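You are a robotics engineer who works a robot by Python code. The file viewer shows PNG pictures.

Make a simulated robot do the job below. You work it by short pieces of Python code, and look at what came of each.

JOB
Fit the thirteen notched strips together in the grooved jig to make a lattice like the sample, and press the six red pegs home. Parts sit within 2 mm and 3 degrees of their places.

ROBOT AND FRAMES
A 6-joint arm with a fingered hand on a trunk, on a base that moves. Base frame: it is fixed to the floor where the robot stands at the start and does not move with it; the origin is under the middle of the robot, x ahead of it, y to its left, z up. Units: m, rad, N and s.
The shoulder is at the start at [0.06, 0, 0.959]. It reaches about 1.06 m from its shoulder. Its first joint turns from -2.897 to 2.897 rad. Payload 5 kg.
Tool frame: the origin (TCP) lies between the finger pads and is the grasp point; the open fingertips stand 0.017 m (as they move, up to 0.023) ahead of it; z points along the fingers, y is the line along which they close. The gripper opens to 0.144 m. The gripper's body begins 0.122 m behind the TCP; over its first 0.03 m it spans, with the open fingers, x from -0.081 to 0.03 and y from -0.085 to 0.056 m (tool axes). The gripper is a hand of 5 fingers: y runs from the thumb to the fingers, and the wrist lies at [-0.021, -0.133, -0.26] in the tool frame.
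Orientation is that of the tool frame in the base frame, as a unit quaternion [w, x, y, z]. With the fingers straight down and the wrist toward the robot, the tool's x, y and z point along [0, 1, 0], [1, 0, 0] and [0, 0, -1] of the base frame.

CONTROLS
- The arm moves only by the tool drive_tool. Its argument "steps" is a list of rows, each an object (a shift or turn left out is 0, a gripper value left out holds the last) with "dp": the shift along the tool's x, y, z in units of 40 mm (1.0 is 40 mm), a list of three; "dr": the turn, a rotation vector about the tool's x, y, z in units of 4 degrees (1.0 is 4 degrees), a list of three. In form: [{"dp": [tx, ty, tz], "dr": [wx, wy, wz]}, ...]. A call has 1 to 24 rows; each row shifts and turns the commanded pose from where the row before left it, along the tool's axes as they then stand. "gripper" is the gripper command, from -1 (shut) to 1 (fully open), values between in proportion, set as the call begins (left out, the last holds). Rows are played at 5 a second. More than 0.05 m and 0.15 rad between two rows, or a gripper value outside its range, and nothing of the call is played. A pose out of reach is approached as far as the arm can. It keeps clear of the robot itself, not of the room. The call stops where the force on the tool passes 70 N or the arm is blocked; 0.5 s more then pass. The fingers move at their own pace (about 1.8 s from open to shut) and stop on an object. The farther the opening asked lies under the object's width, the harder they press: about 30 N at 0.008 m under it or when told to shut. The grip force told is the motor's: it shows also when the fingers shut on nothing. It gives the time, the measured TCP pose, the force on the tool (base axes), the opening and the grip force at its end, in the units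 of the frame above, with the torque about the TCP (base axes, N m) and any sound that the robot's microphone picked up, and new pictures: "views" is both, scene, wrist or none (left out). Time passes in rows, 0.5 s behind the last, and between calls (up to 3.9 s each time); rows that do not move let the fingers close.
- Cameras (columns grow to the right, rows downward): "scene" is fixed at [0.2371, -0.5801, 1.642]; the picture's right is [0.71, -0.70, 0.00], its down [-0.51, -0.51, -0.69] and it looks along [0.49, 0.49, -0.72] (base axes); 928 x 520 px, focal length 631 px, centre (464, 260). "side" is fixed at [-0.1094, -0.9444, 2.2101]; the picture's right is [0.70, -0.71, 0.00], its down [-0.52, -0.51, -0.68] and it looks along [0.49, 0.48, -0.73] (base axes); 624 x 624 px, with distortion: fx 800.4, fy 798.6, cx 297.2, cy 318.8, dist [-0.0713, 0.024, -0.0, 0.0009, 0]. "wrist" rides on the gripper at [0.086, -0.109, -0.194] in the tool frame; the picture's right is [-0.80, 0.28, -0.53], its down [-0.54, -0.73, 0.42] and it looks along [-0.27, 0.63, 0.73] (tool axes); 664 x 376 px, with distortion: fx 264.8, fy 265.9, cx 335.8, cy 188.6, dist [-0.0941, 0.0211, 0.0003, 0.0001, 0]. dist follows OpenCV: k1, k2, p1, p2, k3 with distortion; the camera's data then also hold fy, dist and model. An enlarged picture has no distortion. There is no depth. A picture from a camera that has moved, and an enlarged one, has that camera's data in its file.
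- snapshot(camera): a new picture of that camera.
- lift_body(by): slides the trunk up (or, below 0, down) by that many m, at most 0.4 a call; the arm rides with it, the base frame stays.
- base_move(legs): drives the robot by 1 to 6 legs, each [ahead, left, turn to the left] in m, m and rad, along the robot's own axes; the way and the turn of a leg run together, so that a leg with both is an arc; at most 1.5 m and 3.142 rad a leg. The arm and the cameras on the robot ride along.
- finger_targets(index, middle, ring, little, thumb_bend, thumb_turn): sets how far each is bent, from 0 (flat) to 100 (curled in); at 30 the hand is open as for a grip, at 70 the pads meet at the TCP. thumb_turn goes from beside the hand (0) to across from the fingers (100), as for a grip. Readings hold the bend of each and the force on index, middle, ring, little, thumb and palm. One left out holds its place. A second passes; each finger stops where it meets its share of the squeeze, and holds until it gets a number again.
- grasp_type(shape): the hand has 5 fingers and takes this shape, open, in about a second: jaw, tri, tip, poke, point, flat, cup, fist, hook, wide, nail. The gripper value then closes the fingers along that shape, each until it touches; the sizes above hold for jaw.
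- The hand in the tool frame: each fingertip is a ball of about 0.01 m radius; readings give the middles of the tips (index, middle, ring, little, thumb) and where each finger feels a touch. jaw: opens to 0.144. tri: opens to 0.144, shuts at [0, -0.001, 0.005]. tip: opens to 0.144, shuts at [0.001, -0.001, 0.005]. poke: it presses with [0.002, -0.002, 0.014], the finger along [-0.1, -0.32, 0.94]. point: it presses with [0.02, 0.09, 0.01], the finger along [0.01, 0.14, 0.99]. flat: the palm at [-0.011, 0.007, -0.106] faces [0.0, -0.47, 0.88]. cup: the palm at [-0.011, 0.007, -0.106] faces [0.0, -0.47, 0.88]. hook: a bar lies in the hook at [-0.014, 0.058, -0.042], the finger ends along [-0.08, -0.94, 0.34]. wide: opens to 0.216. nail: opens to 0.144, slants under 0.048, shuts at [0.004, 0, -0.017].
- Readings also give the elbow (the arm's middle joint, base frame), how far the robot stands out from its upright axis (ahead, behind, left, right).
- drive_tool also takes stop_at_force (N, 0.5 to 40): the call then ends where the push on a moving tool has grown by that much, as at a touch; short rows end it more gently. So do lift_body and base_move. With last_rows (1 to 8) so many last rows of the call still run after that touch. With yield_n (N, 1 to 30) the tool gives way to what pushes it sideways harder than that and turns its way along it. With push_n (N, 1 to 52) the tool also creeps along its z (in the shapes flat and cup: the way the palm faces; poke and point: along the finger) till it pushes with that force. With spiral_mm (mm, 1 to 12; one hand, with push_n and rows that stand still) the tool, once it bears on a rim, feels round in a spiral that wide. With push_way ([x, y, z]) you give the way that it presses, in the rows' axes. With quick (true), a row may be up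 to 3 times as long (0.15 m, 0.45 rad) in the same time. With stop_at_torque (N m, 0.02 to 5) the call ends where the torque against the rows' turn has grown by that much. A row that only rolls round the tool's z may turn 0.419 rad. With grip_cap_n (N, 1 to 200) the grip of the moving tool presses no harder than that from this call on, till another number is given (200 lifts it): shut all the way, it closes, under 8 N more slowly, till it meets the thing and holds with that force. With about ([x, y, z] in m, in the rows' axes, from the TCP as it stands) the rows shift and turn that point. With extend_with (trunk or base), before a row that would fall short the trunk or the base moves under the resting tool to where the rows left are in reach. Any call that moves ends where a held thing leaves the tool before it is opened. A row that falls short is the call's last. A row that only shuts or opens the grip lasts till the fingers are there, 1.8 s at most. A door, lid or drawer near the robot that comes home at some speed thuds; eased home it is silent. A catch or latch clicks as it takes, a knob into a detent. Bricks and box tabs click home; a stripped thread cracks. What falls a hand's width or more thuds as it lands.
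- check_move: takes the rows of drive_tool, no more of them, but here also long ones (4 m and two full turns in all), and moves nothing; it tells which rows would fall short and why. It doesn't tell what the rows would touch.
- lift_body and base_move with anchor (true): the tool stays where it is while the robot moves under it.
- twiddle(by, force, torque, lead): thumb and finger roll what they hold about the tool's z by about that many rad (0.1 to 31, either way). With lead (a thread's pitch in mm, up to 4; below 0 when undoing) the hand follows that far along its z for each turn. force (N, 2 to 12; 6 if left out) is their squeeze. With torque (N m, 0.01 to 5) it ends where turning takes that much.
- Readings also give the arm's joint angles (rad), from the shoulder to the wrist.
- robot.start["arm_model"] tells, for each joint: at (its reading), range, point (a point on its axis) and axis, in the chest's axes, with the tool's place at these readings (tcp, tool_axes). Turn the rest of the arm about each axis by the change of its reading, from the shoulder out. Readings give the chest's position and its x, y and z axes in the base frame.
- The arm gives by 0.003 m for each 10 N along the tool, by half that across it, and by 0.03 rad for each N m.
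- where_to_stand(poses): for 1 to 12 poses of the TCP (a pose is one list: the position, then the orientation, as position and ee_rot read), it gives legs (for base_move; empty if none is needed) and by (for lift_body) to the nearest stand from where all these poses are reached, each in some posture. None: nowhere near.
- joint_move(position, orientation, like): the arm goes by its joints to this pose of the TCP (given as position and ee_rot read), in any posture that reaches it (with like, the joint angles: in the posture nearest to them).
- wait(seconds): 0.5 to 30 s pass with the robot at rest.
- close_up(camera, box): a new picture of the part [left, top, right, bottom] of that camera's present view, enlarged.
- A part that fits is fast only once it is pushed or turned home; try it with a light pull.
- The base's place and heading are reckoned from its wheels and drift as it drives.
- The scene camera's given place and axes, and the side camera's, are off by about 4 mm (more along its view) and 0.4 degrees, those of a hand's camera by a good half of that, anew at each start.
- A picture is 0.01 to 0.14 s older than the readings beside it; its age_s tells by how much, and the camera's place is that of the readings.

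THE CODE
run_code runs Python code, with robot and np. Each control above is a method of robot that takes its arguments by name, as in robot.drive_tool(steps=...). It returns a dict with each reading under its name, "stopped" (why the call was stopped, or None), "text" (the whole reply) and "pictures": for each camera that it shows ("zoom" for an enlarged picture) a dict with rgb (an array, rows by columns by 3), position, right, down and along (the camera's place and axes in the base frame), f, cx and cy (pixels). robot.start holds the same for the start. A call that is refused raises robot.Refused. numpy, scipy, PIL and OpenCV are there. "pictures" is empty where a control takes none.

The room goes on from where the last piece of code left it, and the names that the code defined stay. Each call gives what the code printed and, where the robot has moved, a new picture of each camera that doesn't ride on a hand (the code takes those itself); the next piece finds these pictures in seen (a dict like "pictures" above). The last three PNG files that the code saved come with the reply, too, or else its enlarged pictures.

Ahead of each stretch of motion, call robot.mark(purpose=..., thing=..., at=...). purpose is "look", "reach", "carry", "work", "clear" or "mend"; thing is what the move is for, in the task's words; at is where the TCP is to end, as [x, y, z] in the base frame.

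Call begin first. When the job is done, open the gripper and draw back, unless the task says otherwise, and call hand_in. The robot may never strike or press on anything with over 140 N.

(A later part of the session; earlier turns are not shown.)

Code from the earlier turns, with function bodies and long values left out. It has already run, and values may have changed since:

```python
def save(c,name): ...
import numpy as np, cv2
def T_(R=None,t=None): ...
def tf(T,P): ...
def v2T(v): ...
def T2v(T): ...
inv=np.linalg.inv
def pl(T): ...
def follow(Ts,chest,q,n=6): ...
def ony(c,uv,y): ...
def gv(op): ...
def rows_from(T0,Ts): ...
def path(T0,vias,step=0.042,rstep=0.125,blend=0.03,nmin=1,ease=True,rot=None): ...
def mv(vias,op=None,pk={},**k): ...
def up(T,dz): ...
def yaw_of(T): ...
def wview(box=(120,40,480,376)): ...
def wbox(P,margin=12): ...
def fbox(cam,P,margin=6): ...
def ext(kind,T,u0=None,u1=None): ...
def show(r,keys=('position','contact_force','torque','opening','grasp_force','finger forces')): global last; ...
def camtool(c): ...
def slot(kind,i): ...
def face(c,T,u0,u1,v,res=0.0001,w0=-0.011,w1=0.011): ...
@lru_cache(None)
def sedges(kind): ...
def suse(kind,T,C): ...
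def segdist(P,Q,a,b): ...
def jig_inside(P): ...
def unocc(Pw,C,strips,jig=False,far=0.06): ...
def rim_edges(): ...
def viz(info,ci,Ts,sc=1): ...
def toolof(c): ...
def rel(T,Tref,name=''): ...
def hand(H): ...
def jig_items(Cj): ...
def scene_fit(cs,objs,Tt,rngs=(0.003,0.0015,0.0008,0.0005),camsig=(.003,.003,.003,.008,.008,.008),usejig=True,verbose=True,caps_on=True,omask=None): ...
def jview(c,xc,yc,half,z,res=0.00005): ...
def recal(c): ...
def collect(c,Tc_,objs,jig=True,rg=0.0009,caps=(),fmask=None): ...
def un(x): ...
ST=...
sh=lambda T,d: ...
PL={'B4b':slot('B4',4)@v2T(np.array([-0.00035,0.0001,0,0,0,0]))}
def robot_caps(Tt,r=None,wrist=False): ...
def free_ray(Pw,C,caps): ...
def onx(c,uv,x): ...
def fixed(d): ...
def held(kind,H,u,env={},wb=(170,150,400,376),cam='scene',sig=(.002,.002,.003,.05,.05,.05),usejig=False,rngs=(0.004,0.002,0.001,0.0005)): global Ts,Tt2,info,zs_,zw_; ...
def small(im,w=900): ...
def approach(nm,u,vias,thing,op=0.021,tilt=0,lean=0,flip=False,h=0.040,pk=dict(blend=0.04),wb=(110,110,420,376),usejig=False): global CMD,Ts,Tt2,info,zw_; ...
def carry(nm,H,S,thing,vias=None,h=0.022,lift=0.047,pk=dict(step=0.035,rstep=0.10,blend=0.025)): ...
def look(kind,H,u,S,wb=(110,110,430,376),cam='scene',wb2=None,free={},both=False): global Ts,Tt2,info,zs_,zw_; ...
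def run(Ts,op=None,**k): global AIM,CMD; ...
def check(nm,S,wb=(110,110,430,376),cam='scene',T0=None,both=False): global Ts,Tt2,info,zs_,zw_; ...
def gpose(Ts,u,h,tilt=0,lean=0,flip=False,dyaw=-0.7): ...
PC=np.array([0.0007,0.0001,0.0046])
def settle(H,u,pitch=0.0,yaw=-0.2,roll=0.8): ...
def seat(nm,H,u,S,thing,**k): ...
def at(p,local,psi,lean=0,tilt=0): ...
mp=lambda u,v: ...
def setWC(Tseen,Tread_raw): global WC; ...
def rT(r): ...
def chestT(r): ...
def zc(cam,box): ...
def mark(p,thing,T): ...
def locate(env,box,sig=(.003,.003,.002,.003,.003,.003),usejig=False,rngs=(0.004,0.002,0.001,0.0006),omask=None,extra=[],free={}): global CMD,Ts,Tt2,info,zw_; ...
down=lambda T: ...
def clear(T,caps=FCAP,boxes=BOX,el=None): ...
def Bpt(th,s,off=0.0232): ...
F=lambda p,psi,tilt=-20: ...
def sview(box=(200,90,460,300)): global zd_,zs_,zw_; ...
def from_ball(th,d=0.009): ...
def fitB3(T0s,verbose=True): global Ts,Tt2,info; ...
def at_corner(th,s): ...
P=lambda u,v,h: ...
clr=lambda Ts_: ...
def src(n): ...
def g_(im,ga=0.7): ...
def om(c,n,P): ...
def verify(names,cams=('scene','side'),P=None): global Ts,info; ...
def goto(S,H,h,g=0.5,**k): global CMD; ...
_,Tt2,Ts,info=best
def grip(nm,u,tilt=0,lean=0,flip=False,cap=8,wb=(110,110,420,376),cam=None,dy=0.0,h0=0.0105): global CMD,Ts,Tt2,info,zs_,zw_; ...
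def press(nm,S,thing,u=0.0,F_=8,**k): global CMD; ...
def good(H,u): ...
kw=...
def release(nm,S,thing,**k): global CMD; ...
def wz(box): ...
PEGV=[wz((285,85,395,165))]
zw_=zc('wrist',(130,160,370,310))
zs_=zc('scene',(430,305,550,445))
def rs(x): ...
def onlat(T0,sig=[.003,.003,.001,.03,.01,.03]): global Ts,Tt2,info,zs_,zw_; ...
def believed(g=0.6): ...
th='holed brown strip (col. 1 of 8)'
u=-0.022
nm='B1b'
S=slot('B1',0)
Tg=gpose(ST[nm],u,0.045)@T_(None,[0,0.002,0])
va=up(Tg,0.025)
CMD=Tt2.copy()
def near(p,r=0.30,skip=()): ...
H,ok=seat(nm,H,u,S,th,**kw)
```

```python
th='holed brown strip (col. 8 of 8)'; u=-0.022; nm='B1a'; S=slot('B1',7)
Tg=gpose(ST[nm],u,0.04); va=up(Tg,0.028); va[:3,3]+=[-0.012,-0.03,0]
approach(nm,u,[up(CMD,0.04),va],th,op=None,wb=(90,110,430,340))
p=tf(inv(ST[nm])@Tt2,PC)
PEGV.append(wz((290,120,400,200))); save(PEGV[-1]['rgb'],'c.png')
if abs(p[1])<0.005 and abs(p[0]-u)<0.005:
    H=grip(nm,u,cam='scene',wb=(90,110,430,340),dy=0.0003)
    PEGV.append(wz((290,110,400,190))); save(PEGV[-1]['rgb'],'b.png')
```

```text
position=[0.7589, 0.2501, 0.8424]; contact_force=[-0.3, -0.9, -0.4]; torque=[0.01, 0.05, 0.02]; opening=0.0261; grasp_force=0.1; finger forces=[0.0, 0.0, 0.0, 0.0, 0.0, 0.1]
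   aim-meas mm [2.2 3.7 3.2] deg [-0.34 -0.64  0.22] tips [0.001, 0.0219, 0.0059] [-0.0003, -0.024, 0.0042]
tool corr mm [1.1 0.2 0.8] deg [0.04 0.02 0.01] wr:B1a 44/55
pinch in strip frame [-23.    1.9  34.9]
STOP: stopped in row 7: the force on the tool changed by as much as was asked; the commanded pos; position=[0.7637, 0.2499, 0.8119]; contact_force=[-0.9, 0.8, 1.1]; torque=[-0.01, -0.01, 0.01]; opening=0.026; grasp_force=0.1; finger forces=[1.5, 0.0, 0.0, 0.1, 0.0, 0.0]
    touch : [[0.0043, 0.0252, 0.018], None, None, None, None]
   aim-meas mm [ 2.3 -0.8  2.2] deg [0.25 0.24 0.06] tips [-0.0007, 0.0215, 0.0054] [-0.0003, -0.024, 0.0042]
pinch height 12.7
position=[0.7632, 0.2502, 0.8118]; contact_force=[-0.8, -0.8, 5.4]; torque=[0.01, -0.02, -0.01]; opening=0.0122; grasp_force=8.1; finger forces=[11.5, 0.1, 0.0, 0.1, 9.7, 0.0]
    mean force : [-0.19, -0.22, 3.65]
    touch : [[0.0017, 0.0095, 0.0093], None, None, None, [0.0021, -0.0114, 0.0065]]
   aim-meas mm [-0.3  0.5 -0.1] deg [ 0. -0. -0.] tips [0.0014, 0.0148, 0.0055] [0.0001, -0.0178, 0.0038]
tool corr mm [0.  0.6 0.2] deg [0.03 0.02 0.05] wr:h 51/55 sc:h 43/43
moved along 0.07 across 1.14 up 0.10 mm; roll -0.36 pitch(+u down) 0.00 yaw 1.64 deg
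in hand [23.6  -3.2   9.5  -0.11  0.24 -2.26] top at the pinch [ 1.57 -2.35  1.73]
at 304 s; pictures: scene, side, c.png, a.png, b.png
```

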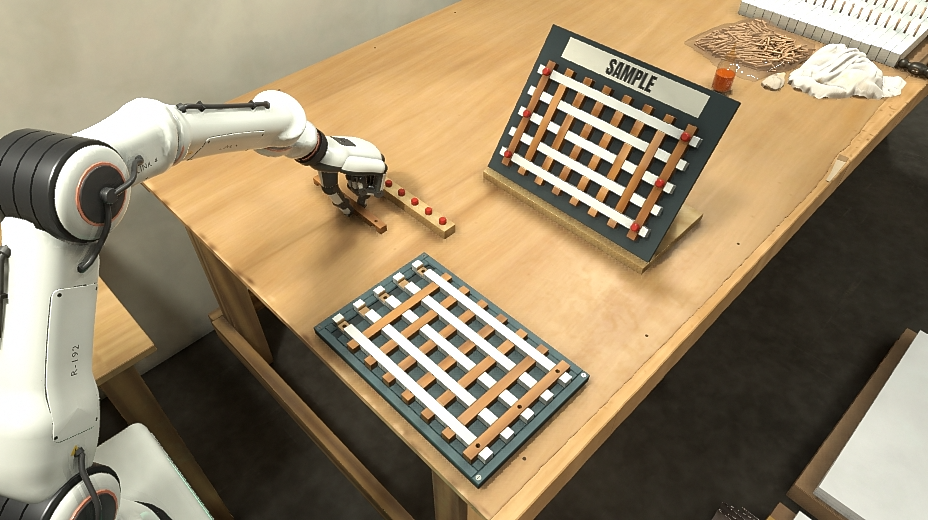

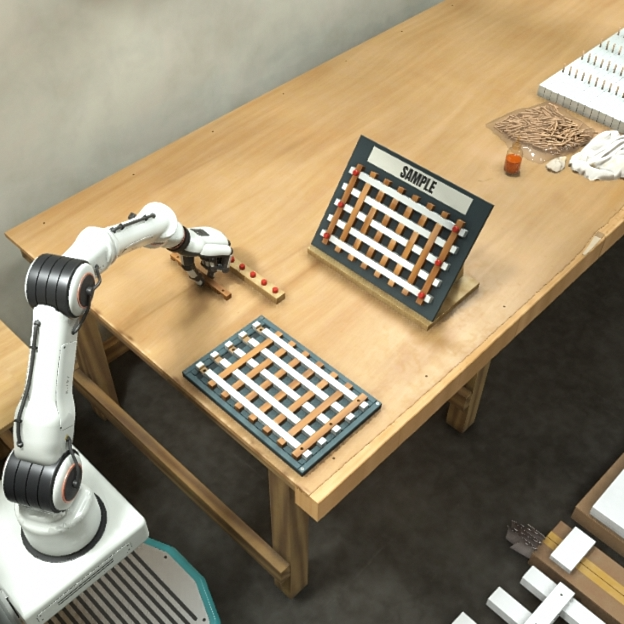

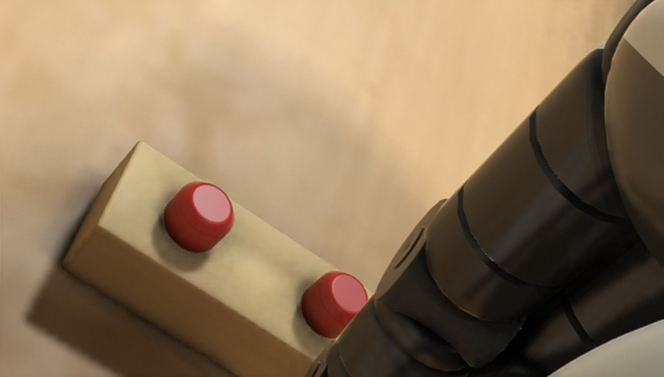

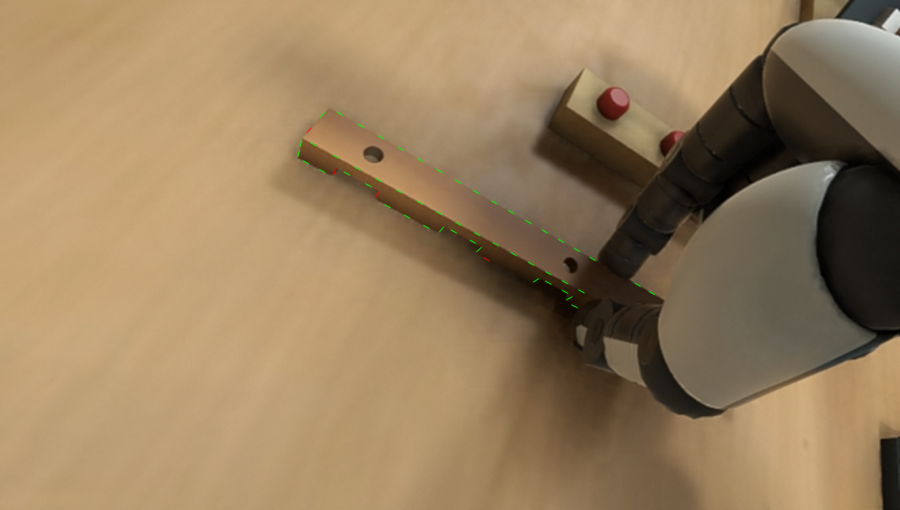

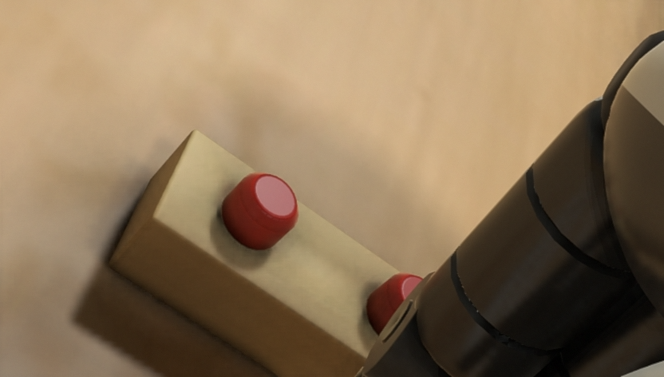

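```python
H=settle(H,u,pitch=-1.3,yaw=-1.6,roll=0.3); H[1,3]+=0.001
r=carry(nm,H,S,th,lift=0.06,h=0.027,pk=dict(step=0.03,rstep=0.09,blend=0.02))
H=look(nm[:2],H,u,S,both=True,**kw)
```

```text
position=[0.6218, 0.0191, 0.849]; contact_force=[-0.6, -0.7, -0.6]; torque=[0.02, 0.0, -0.04]; opening=0.0113; grasp_force=7.9; finger forces=[7.0, 0.0, 0.0, 0.0, 6.8, 0.1]
    touch : [[0.001, 0.0085, 0.0058], None, None, None, [0.0007, -0.008, 0.0049]]
   aim-meas mm [ 2.  -0.6 -1.8] deg [ 0.16 -0.08  0.25] tips [0.0013, 0.0152, 0.0059] [0.0014, -0.0169, 0.0043]
tool corr mm [-0.  -1.5  0.5] deg [-0.11 -0.04  0.01] wr:B4b 24/34 wr:B4a 2/20 wr:W3 31/60 wr:B3a 6/17 wr:B3b 13/36 wr:W2b 25/51 wr:W2a 15/35 wr:B2a 23/35 wr:B2b 4/11 wr:W1b 22/39 wr:W1a 3/6 wr:B1b 2/3 wr:h 45/57 wr:jig 24/70 si:h 13/24 sc:h 15/25
in hand [23.3  -2.7  10.2   4.27 -3.36 -1.36] top at the pinch [ 1.84 -1.53  1.06]
to slot: along -1.93 across 1.11 up 24.31 mm; roll 3.87 pitch(+u down) 1.93 yaw -0.01 deg
at 309 s; pictures: scene, side, a.png, b.png
```

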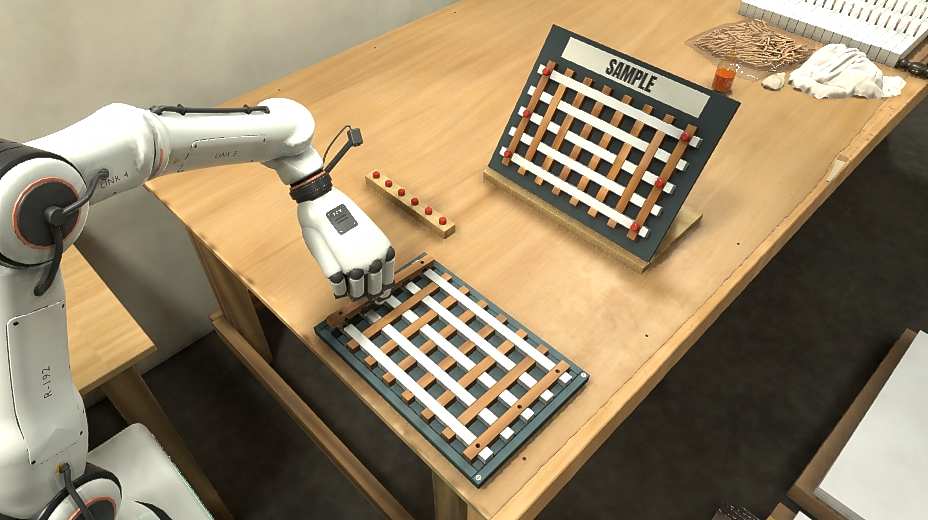

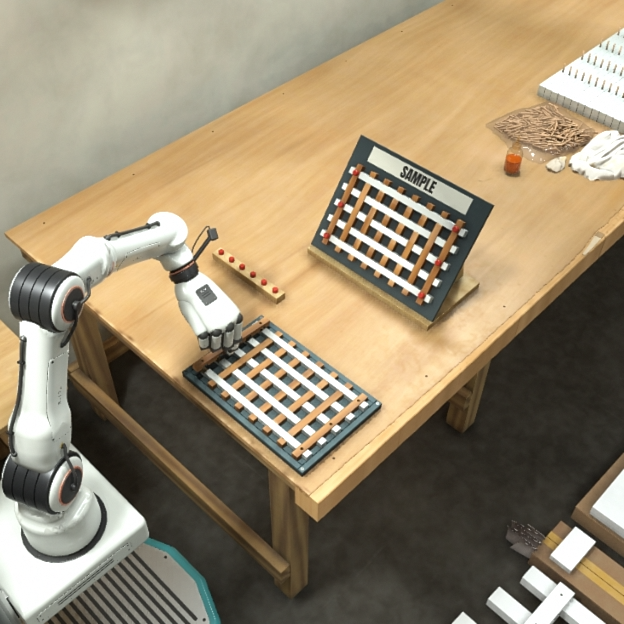

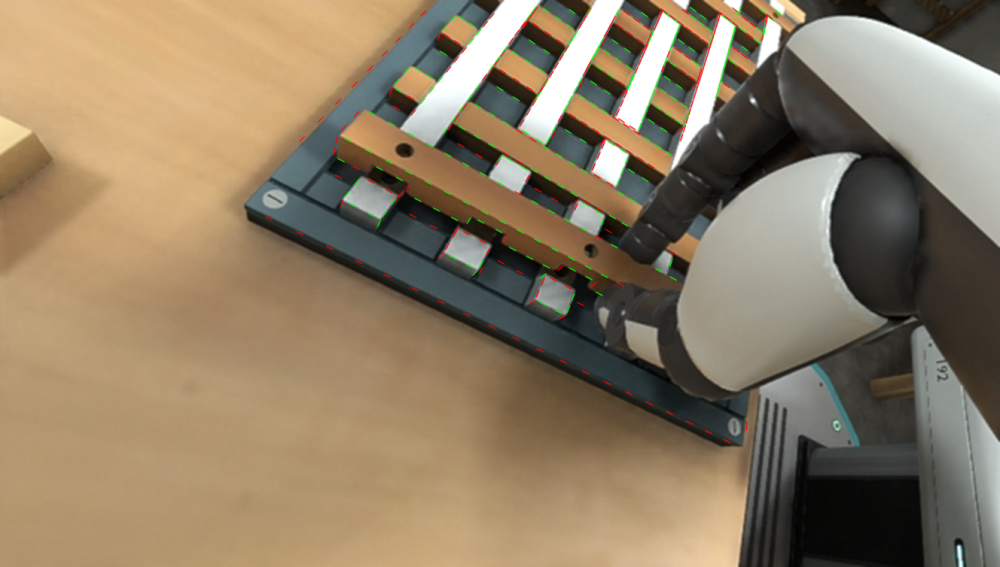

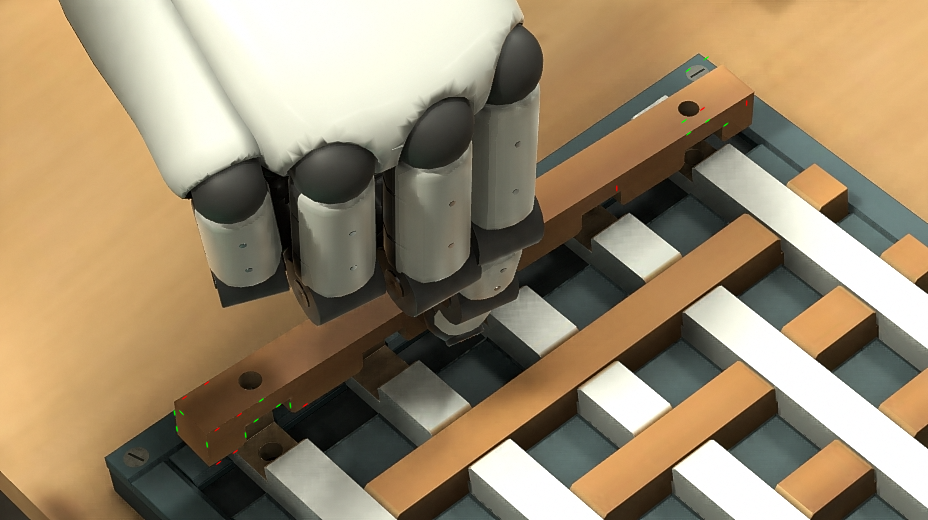

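```python
def mlook(kind,H,u,S,cands,wb=(110,110,430,376),cams=('side','scene')):
    global zw_,zs_,Tt2,Ts,info
    zw_=zc('wrist',wb); Tt=toolof(zw_); cs=[zw_]+[zc(cm,fbox(cm,ext(kind,Tt@H),10)) for cm in cams]; best=None
    for Hc in cands:
        a_,b_,c_=scene_fit(cs,{**fixed(PL),'h':(kind,Tt@Hc,[.001,.001,.002,.04,.03,.03],True)},Tt,camsig=(.002,.002,.002,.004,.004,.004),rngs=(0.004,0.002,0.001,0.0005),verbose=False)
        sc=[sum(int((np.abs(e)<0.00025).sum()) for o,e in zip(c_['obs'],c_['e']) if o[1]=='h' and o[0]==i) for i in range(len(cs))]
        print(sc,hand(inv(a_)@b_['h']))
        if best is None or sum(sc)>best[0]: best=(sum(sc),a_,b_,c_)
    _,Tt2,Ts,info=best; H=inv(Tt2)@Ts['h']; print('in hand',hand(H),'top at the pinch',np.round(tf(H,[u,0,0.0079])*1e3,2)); rel(Ts['h'],S,'to slot:')
    save(small(viz(info,0,Ts,2),1000),'a.png'); save(viz(info,len(cs)-1,Ts),'b.png'); return H
Hb=H.copy(); Hb[:3,3]+=np.array([0.0016,-0.0008,0.0025])-tf(Hb,[u,0,0.0079])
H=mlook('B1',H,u,S,[settle(Hb,u,pitch=pp,yaw=yy,roll=0.3) for pp in(-2.5,-1,0.5) for yy in (-2,-0.5,1)])
```

```text
[53, 41, 45] [23.4  -1.7  12.    3.9  -4.64 -0.62]
[53, 41, 45] [23.4  -1.7  12.    3.89 -4.64 -0.62]
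[53, 41, 45] [23.4  -1.7  12.    3.88 -4.64 -0.62]
[49, 12, 18] [23.1  -0.9  13.5   3.93 -3.01 -1.55]
[53, 41, 45] [23.4  -1.7  12.    3.89 -4.64 -0.62]
[53, 41, 45] [23.4  -1.7  12.1   3.89 -4.64 -0.62]
[45, 9, 8] [21.7  -2.3  10.8   4.43 -1.25 -2.53]
[17, 11, 15] [23.1  -0.8  13.5   3.26 -2.88 -1.48]
[7, 22, 37] [22.5  -1.6  11.9   3.48 -0.57  2.25]
in hand [23.4  -1.7  12.    3.9  -4.64 -0.62] top at the pinch [ 2.11 -0.87  2.41]
to slot: along -1.82 across 0.06 up 22.39 mm; roll 3.51 pitch(+u down) 3.22 yaw -0.77 deg
at 309 s; pictures: a.png, b.png
```

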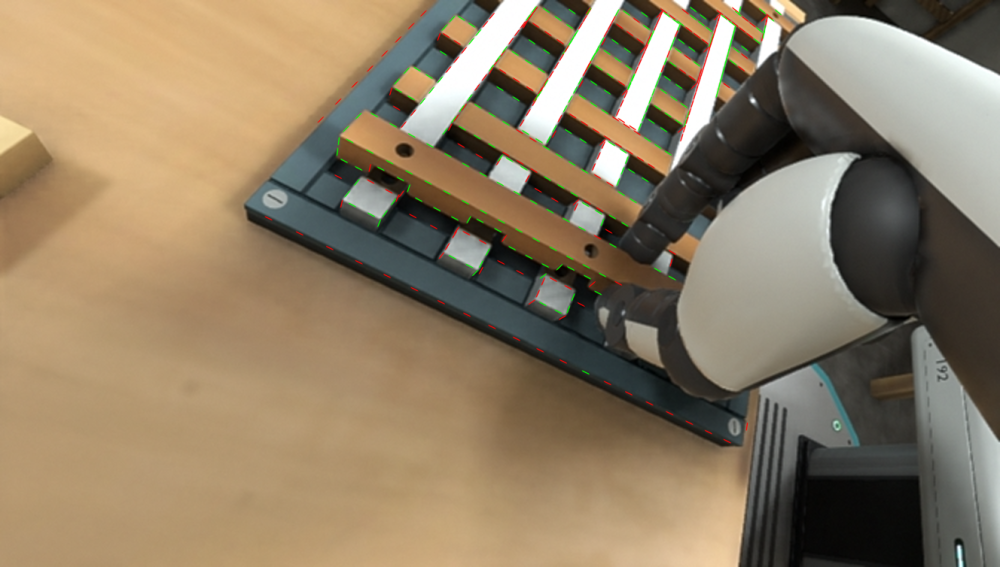

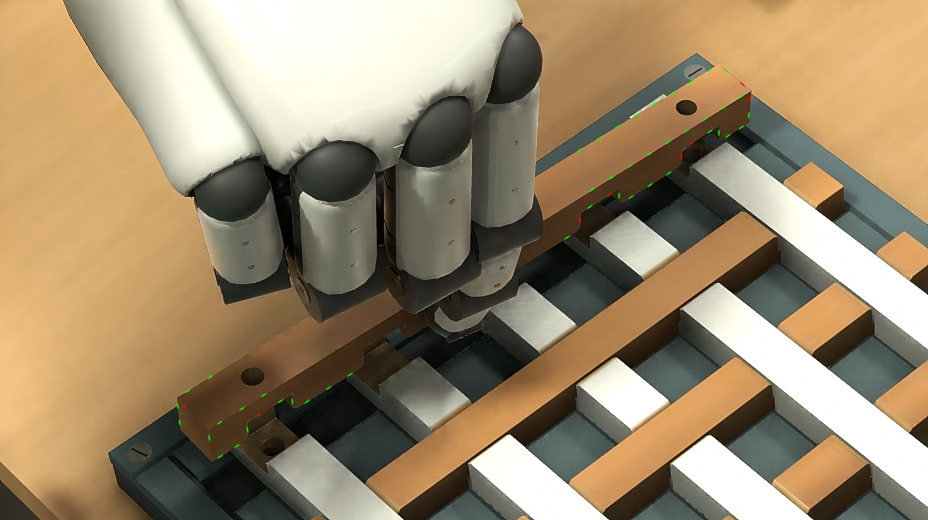

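```python
def goto(S,H,h,g=0.5,**k):
    global CMD
    CMD=believed(g); T=up(S,h)@inv(H); dz=CMD[2,3]-T[2,3]
    e=T2v(inv(S)@CMD@H); big=abs(e[5])*0.176+np.hypot(e[0],e[1])+abs(e[4])*0.1>0.004
    fr=[0.9,0.75,0.45,0.15,0] if big else [0.85,0.5,0.15,0] if dz>0.007 else [0.85,0.5,0.2,0]
    rows=[up(T,dz*f) for f in fr]
    if np.linalg.norm(e[3:])>0.05: rows=[CMD@v2T(T2v(inv(CMD)@rows[0])*0.5)]+rows
    return run(rows,**k)
H,ok=seat(nm,H,u,S,th,**kw); print(ok)
```

```text
seen-aim mm [-1.9 -0.3  2.7] deg [-0.14  0.08 -0.18]
position=[0.6223, 0.0199, 0.8364]; contact_force=[-0.7, -0.2, 0.4]; torque=[0.02, 0.04, 0.04]; opening=0.0119; grasp_force=8.1; finger forces=[7.4, 0.0, 0.0, 0.1, 7.8, 0.0]
    touch : [[0.0014, 0.0071, 0.0062], None, None, None, [0.0006, -0.0087, 0.0034]]
   aim-meas mm [ 0.7 -0.5  1.5] deg [-0.11  0.07 -0.05] tips [0.0007, 0.014, 0.0063] [-0.0005, -0.018, 0.0039]
tool corr mm [ 1.  -0.4  1.7] deg [-0.24 -0.16 -0.02] wr:B4b 22/33 wr:B4a 5/21 wr:W3 38/65 wr:B3a 8/17 wr:B3b 17/40 wr:W2b 31/49 wr:W2a 16/34 wr:B2a 21/32 wr:B2b 6/13 wr:W1b 30/39 wr:W1a 3/5 wr:B1b 2/4 wr:h 34/54 wr:jig 29/65 si:h 13/24 sc:h 13/20
in hand [24.4  -1.9  13.3  -2.   -3.92 -2.42] top at the pinch [ 3.02 -1.27  3.89]
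to slot: along 0.80 across -0.42 up 9.55 mm; roll -6.13 pitch(+u down) -0.58 yaw 1.56 deg
halt: check
False
at 311 s; pictures: scene, side, a.png
```

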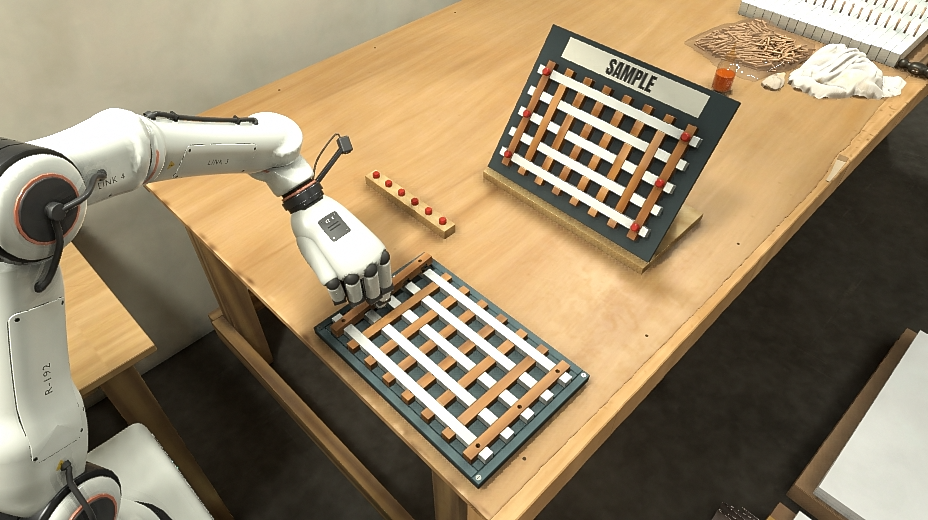

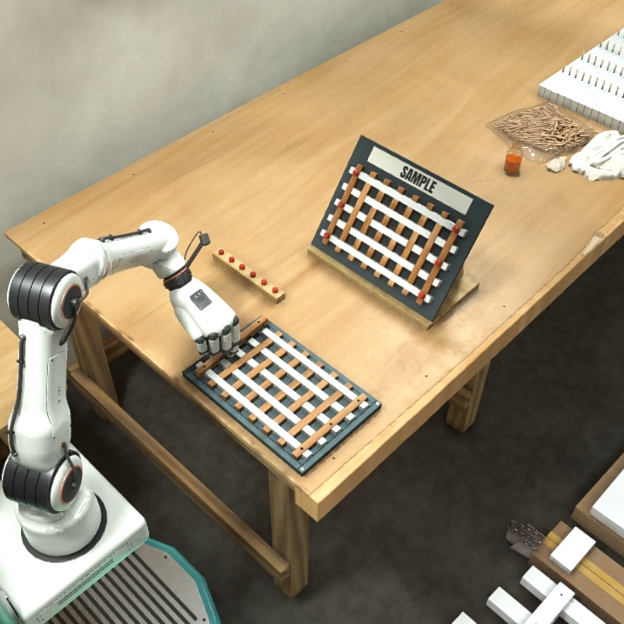

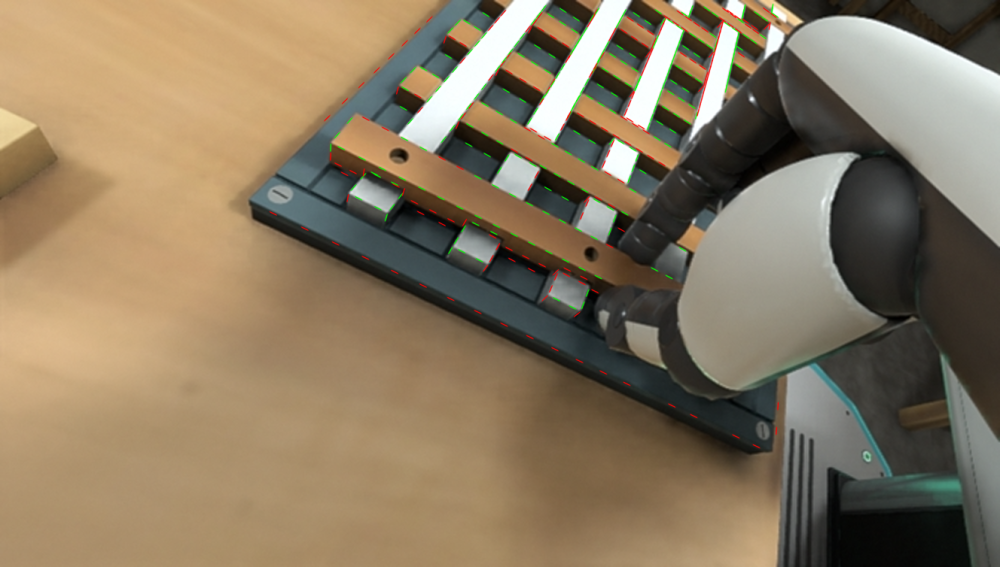

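```python
Hb=H.copy(); Hb[:3,3]+=np.array([0.0018,-0.0012,0.0025])-tf(Hb,[u,0,0.0079])
H=mlook('B1',H,u,S,[settle(Hb,u,pitch=pp,yaw=yy,roll=1.5) for pp in(-4.5,-3,-1.5) for yy in (-2.5,-1,0.5)])
```

```text
[44, 54, 53] [23.6  -3.3  10.8  -0.36 -2.34 -3.12]
[34, 11, 13] [24.4  -1.9  13.2  -2.09 -3.9  -2.42]
[29, 4, 6] [24.6  -1.5  13.3  -4.59 -7.09 -1.04]
[44, 54, 53] [23.6  -3.3  10.8  -0.36 -2.34 -3.12]
[44, 54, 53] [23.6  -3.3  10.8  -0.37 -2.34 -3.12]
[5, 12, 12] [24.8  -1.2  16.2   0.71 -3.68 -0.06]
[44, 54, 53] [23.6  -3.3  10.8  -0.35 -2.34 -3.12]
[44, 54, 53] [23.6  -3.3  10.8  -0.36 -2.34 -3.12]
[9, 38, 34] [24.4  -3.3  10.5   0.57  0.71 -0.66]
in hand [23.6  -3.3  10.8  -0.36 -2.34 -3.12] top at the pinch [ 1.93 -2.2   2.02]
to slot: along -0.22 across 1.31 up 12.03 mm; roll -4.49 pitch(+u down) -2.13 yaw 2.38 deg
at 311 s; pictures: a.png, b.png
```

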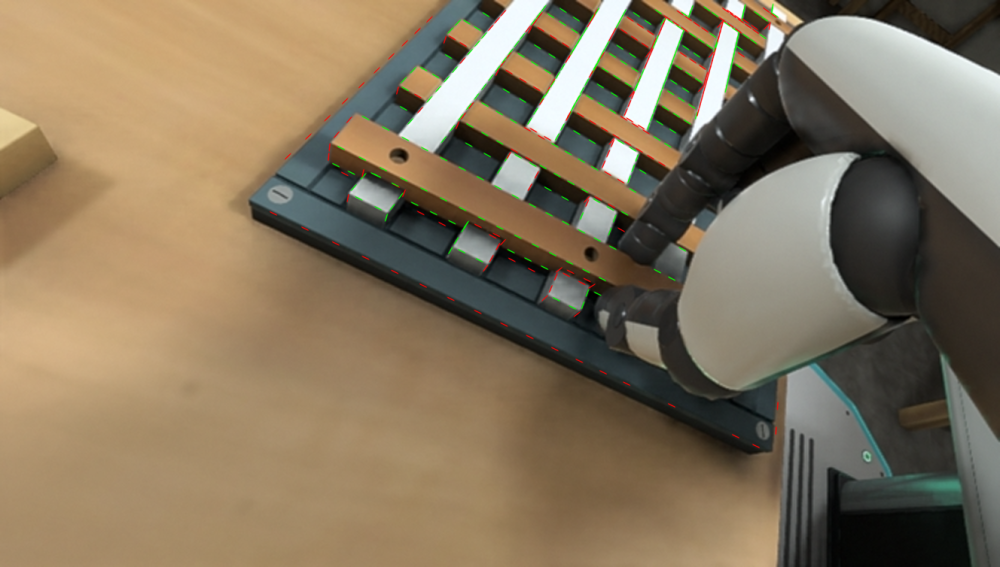

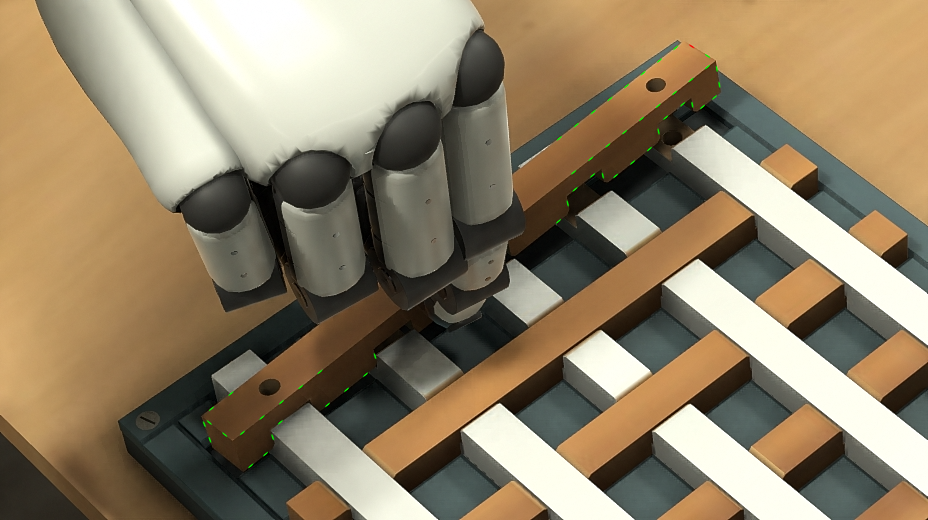

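```python
CMD=Tt2.copy(); e=T2v(inv(S)@Ts['h'])
T1=S@v2T([0,0.0003,0.0128,e[3]*0.8,e[4]*0.7,e[5]*0.2])@inv(H); T2=S@v2T([0,0,0.0115,e[3]*0.45,0,0])@inv(H)
r=run([T1,T2,up(T2,-0.0005)],stop_at_force=3)
def cands(H,dp=1.5,dy=1.5):
    out=[]
    for pp in(0,-dp,dp):
        for yy in (0,-dy,dy):
            if pp and yy and pp*yy>0: continue
            out.append(H@T_(None,[u,0,0.006])@v2T(np.r_[0,0,0,0,np.radians([pp,yy])])@T_(None,[-u,0,-0.006]))
    return out
H=mlook('B1',H,u,S,cands(H))
```

```text
position=[0.6233, 0.0195, 0.8372]; contact_force=[1.6, -0.4, -0.8]; torque=[0.03, 0.03, -0.01]; opening=0.0117; grasp_force=7.7; finger forces=[7.6, 0.0, 0.0, 0.0, 7.7, 0.0]
    touch : [[0.0012, 0.0073, 0.0063], None, None, None, [0.0012, -0.0083, 0.0039]]
   aim-meas mm [-0.1  0.3  2.1] deg [-0.17 -0.01  0.23] tips [0.0011, 0.0157, 0.006] [-0.0005, -0.018, 0.0039]
[49, 36, 39] [23.1  -2.8  11.7  -0.15 -4.12 -2.96]
[48, 37, 39] [23.1  -2.8  11.7  -0.15 -4.12 -2.96]
[39, 22, 15] [23.3  -3.9   9.6   0.57 -3.   -3.55]
[39, 21, 16] [23.3  -3.9   9.7   0.57 -2.99 -3.55]
[33, 8, 11] [21.7  -3.7  10.1   1.36 -0.35 -4.91]
[49, 36, 39] [23.1  -2.8  11.7  -0.15 -4.13 -2.96]
[48, 37, 39] [23.1  -2.8  11.7  -0.15 -4.13 -2.96]
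in hand [23.1  -2.8  11.7  -0.15 -4.12 -2.96] top at the pinch [ 1.77 -1.67  2.26]
to slot: along -0.32 across -0.81 up 10.13 mm; roll -1.58 pitch(+u down) 1.82 yaw -0.02 deg
at 311 s; pictures: scene, side, a.png, b.png
```

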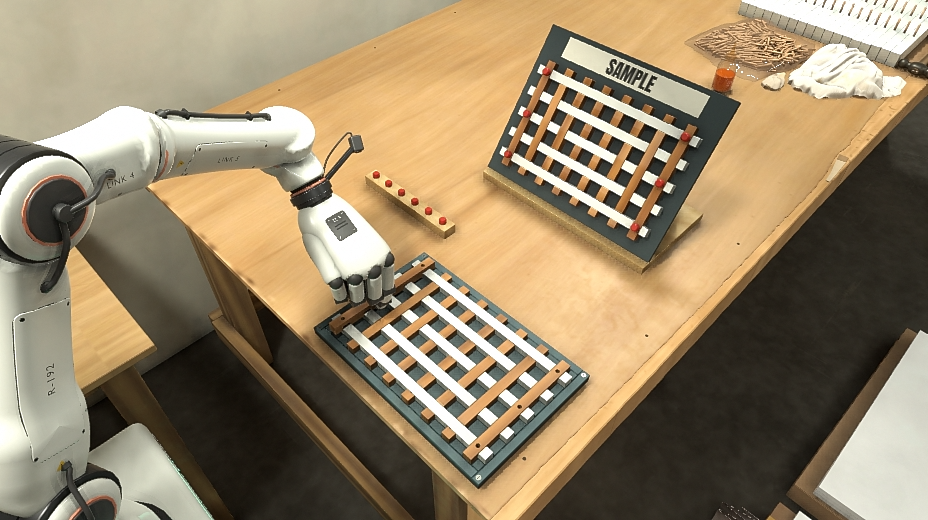

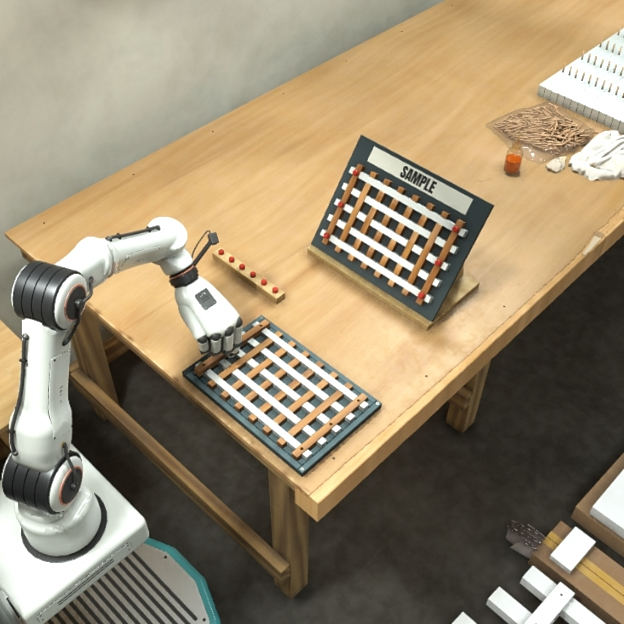

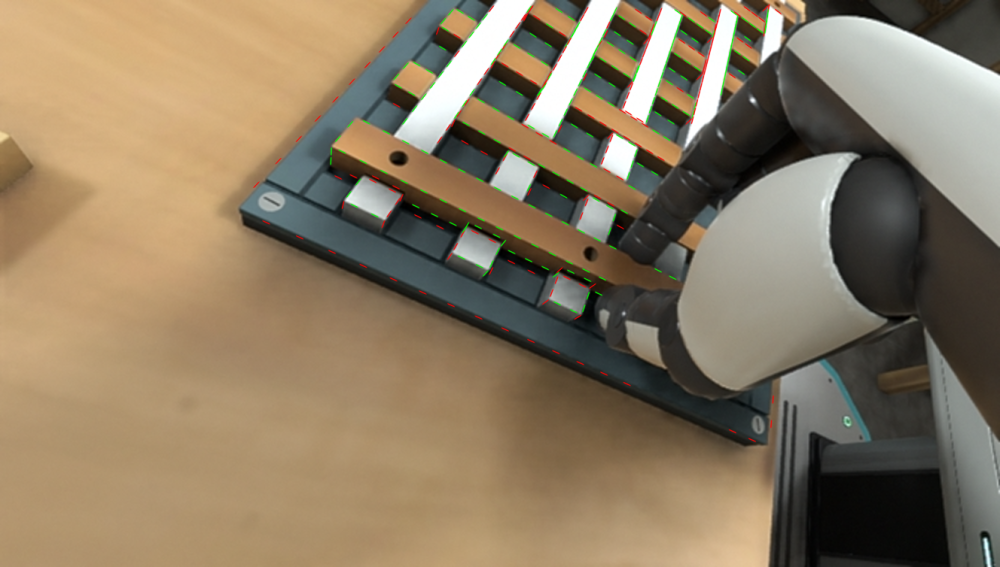

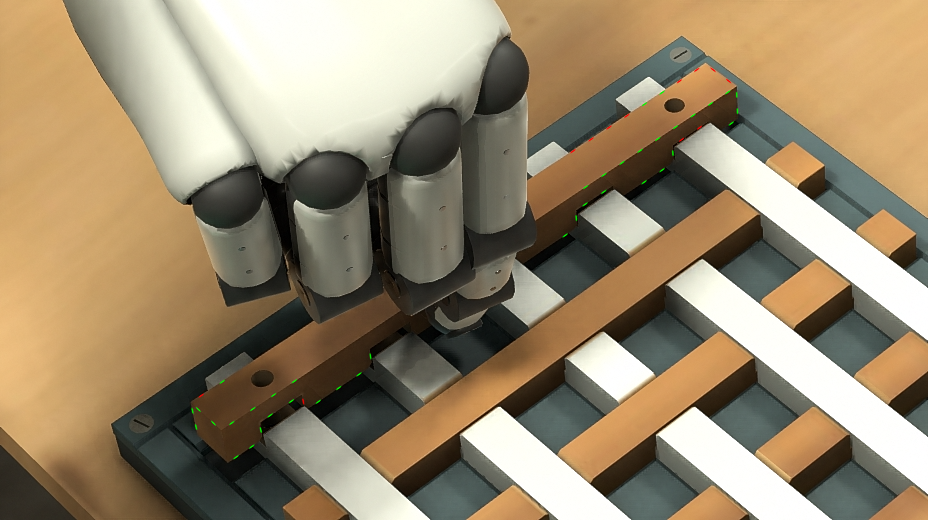

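```python
CMD=Tt2.copy(); e=T2v(inv(S)@Ts['h'])
T2=S@v2T([0,0,0.004,e[3]*0.7,e[4]*0.4,0])@inv(H); dz=CMD[2,3]-T2[2,3]
r=run([up(T2,dz*f) for f in (0.85,0.55,0.25,0)],stop_at_force=3)
H=mlook('B1',H,u,S,cands(H)); v=T2v(inv(S)@Ts['h'])
if v[2]+abs(v[4])*0.11*0.5<0.0072 and abs(v[0])<0.0011 and abs(v[1])+abs(v[5])*0.11<0.0018:
    release(nm,S,th,**kw)
```

```text
position=[0.6231, 0.0187, 0.8299]; contact_force=[0.3, 0.0, 2.9]; torque=[0.01, 0.0, 0.02]; opening=0.0118; grasp_force=8.0; finger forces=[7.9, 0.0, 0.1, 0.0, 9.8, 0.0]
    touch : [[0.0007, 0.0071, 0.0066], None, None, None, [0.0008, -0.011, 0.0069]]
   aim-meas mm [ 0.4 -0.9  1.3] deg [0.06 0.1  0.07] tips [0.0011, 0.0157, 0.006] [0.0, -0.0173, 0.0044]
[27, 29, 30] [23.   -2.9  11.9   0.95 -4.82 -2.89]
[27, 29, 30] [23.   -2.9  11.9   0.94 -4.82 -2.89]
[28, 29, 30] [23.   -2.9  11.9   0.92 -4.82 -2.89]
[27, 29, 30] [23.   -2.9  11.9   0.95 -4.82 -2.89]
[31, 12, 12] [22.6  -1.6  13.7  -0.75 -3.1  -3.88]
[28, 29, 30] [23.   -2.9  11.9   0.95 -4.82 -2.89]
[28, 29, 30] [23.   -2.9  11.9   0.93 -4.82 -2.89]
in hand [23.   -2.9  11.9   0.92 -4.82 -2.89] top at the pinch [ 1.76 -1.63  2.18]
to slot: along 0.08 across -0.01 up 3.67 mm; roll -0.21 pitch(+u down) 1.35 yaw -0.06 deg
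position=[0.6225, 0.0196, 0.8298]; contact_force=[-0.1, 0.1, 3.1]; torque=[0.07, -0.03, -0.02]; opening=0.0239; grasp_force=0.1; finger forces=[0.0, 0.0, 0.1, 0.0, 3.4, 0.0]
    mean force : [-0.15, -0.73, 2.76]
    touch : [None, None, None, None, [0.0064, -0.027, 0.0183]]
   aim-meas mm [1.2 0.  1.4] deg [-0.25  0.05 -0.04] tips [0.0003, 0.0225, 0.0059] [0.0014, -0.0232, 0.0039]
tool corr mm [-0.  -1.7  1.6] deg [-0.17  0.03  0.11] wr:B4b 21/29 wr:B4a 6/16 wr:W3 41/61 wr:B3a 7/11 wr:B3b 16/32 wr:W2b 33/54 wr:W2a 17/29 wr:B2a 22/31 wr:B2b 3/5 wr:W1b 27/39 wr:W1a 3/3 wr:h 19/28 wr:jig 20/59 si:h 30/31 sc:h 30/30
B1a to slot: along -0.21 across 0.01 up 0.17 mm; roll 0.52 pitch(+u down) -0.06 yaw -0.21 deg
at 315 s; pictures: scene, side, b.png, a.png
```

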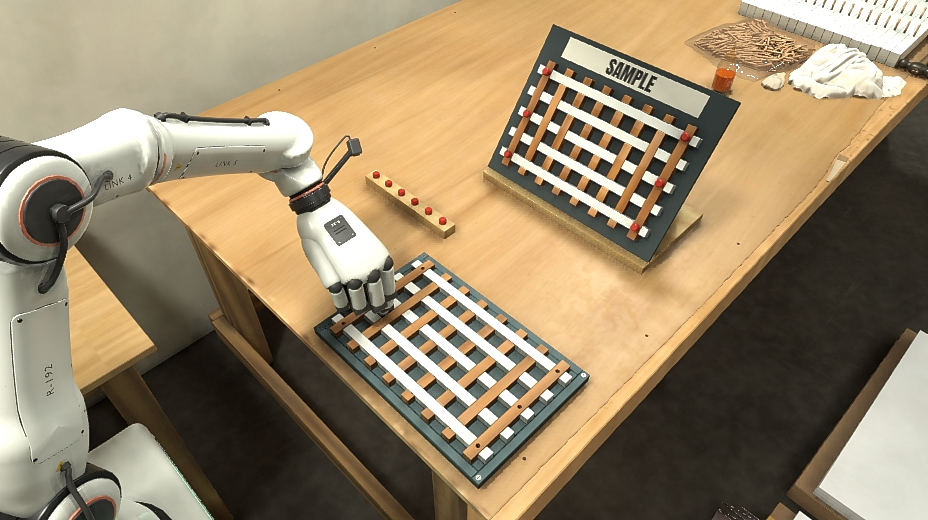

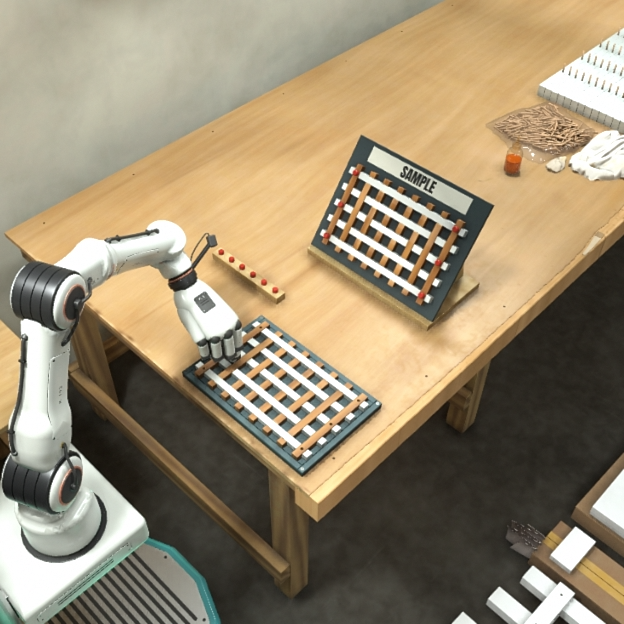

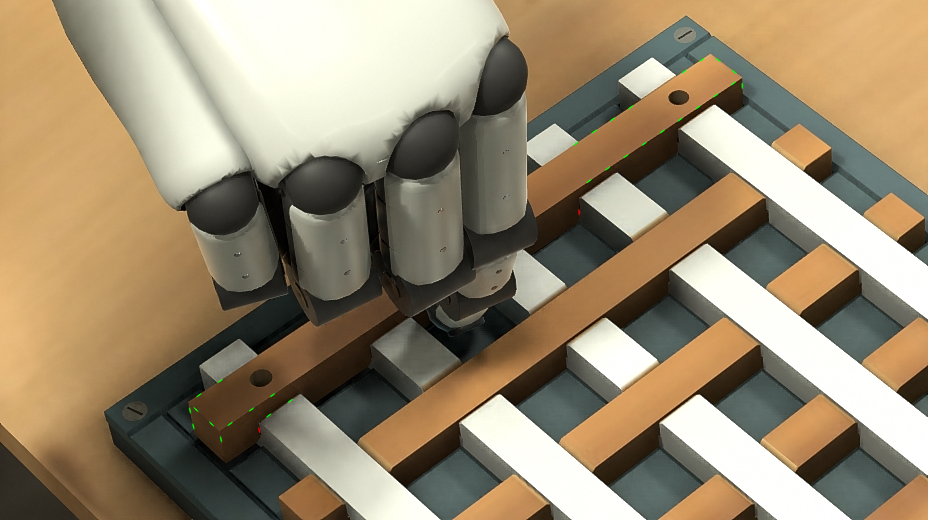

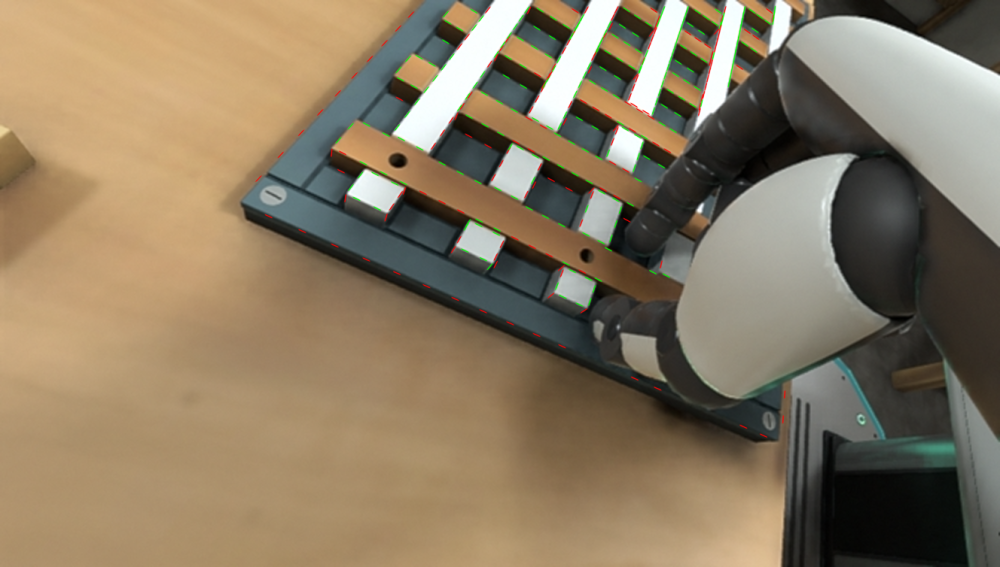

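```python
za=zc('scene',(355,160,470,245)); zb=zc('side',(205,230,295,320))
zs1=zc('scene',(610,205,680,255)); zs2=zc('scene',(365,165,425,205)); zs3=zc('scene',(405,195,465,240))
save(np.hstack([za['rgb'],cv2.resize(zb['rgb'],(520,520))]),'a.png'); save(np.vstack([zs2['rgb'],zs3['rgb']]),'b.png'); save(zs1['rgb'],'c.png')
def redmask(im):
    im=im.astype(float); return (im[...,0]-1.0*np.maximum(im[...,1],im[...,2])*1.0)/(im[...,0]+20)
from scipy import ndimage as ndi
def blobs(c,thr=0.3):
    im=c['rgb'].astype(float); m=((im[...,0]-im[...,1])/(im[...,0]+20)>thr)&((im[...,1]-im[...,2])/(im[...,0]+20)<0.07); m=ndi.binary_fill_holes(ndi.binary_closing(m,iterations=2)); L,n=ndi.label(m)
    return [(np.array(ndi.center_of_mass(L==i))[::-1],int((L==i).sum())) for i in range(1,n+1) if (L==i).sum()>150]
for c in [za,zb]+PEGV: print([(np.round(p_,1).tolist(),n_) for p_,n_ in blobs(c)])
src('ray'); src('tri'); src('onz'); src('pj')
```

```text
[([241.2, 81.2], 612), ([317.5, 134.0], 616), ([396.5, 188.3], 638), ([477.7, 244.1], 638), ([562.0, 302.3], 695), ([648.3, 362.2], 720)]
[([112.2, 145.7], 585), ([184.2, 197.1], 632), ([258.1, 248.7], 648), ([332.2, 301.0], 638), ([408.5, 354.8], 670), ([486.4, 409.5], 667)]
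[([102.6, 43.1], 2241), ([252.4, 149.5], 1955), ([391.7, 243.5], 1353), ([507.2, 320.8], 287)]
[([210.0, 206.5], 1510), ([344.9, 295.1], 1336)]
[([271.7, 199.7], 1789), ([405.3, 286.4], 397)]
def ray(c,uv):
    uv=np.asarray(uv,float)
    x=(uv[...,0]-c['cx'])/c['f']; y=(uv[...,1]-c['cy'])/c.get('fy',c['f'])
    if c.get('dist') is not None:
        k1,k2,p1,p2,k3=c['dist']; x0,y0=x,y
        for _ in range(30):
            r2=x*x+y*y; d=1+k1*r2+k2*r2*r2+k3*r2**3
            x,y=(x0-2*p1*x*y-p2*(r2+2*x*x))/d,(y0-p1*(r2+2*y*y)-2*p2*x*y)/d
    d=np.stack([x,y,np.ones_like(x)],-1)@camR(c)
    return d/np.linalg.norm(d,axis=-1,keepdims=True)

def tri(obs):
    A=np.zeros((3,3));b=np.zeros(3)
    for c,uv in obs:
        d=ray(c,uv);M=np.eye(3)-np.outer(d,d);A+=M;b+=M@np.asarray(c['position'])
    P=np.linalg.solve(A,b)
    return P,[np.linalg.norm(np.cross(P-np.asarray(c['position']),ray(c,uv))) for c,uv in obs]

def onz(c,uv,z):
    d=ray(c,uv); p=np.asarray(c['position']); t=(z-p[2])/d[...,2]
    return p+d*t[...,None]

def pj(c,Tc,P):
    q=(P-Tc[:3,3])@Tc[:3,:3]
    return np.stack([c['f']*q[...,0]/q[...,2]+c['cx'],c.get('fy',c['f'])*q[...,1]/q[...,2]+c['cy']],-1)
at 315 s; pictures: a.png, b.png, c.png
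```

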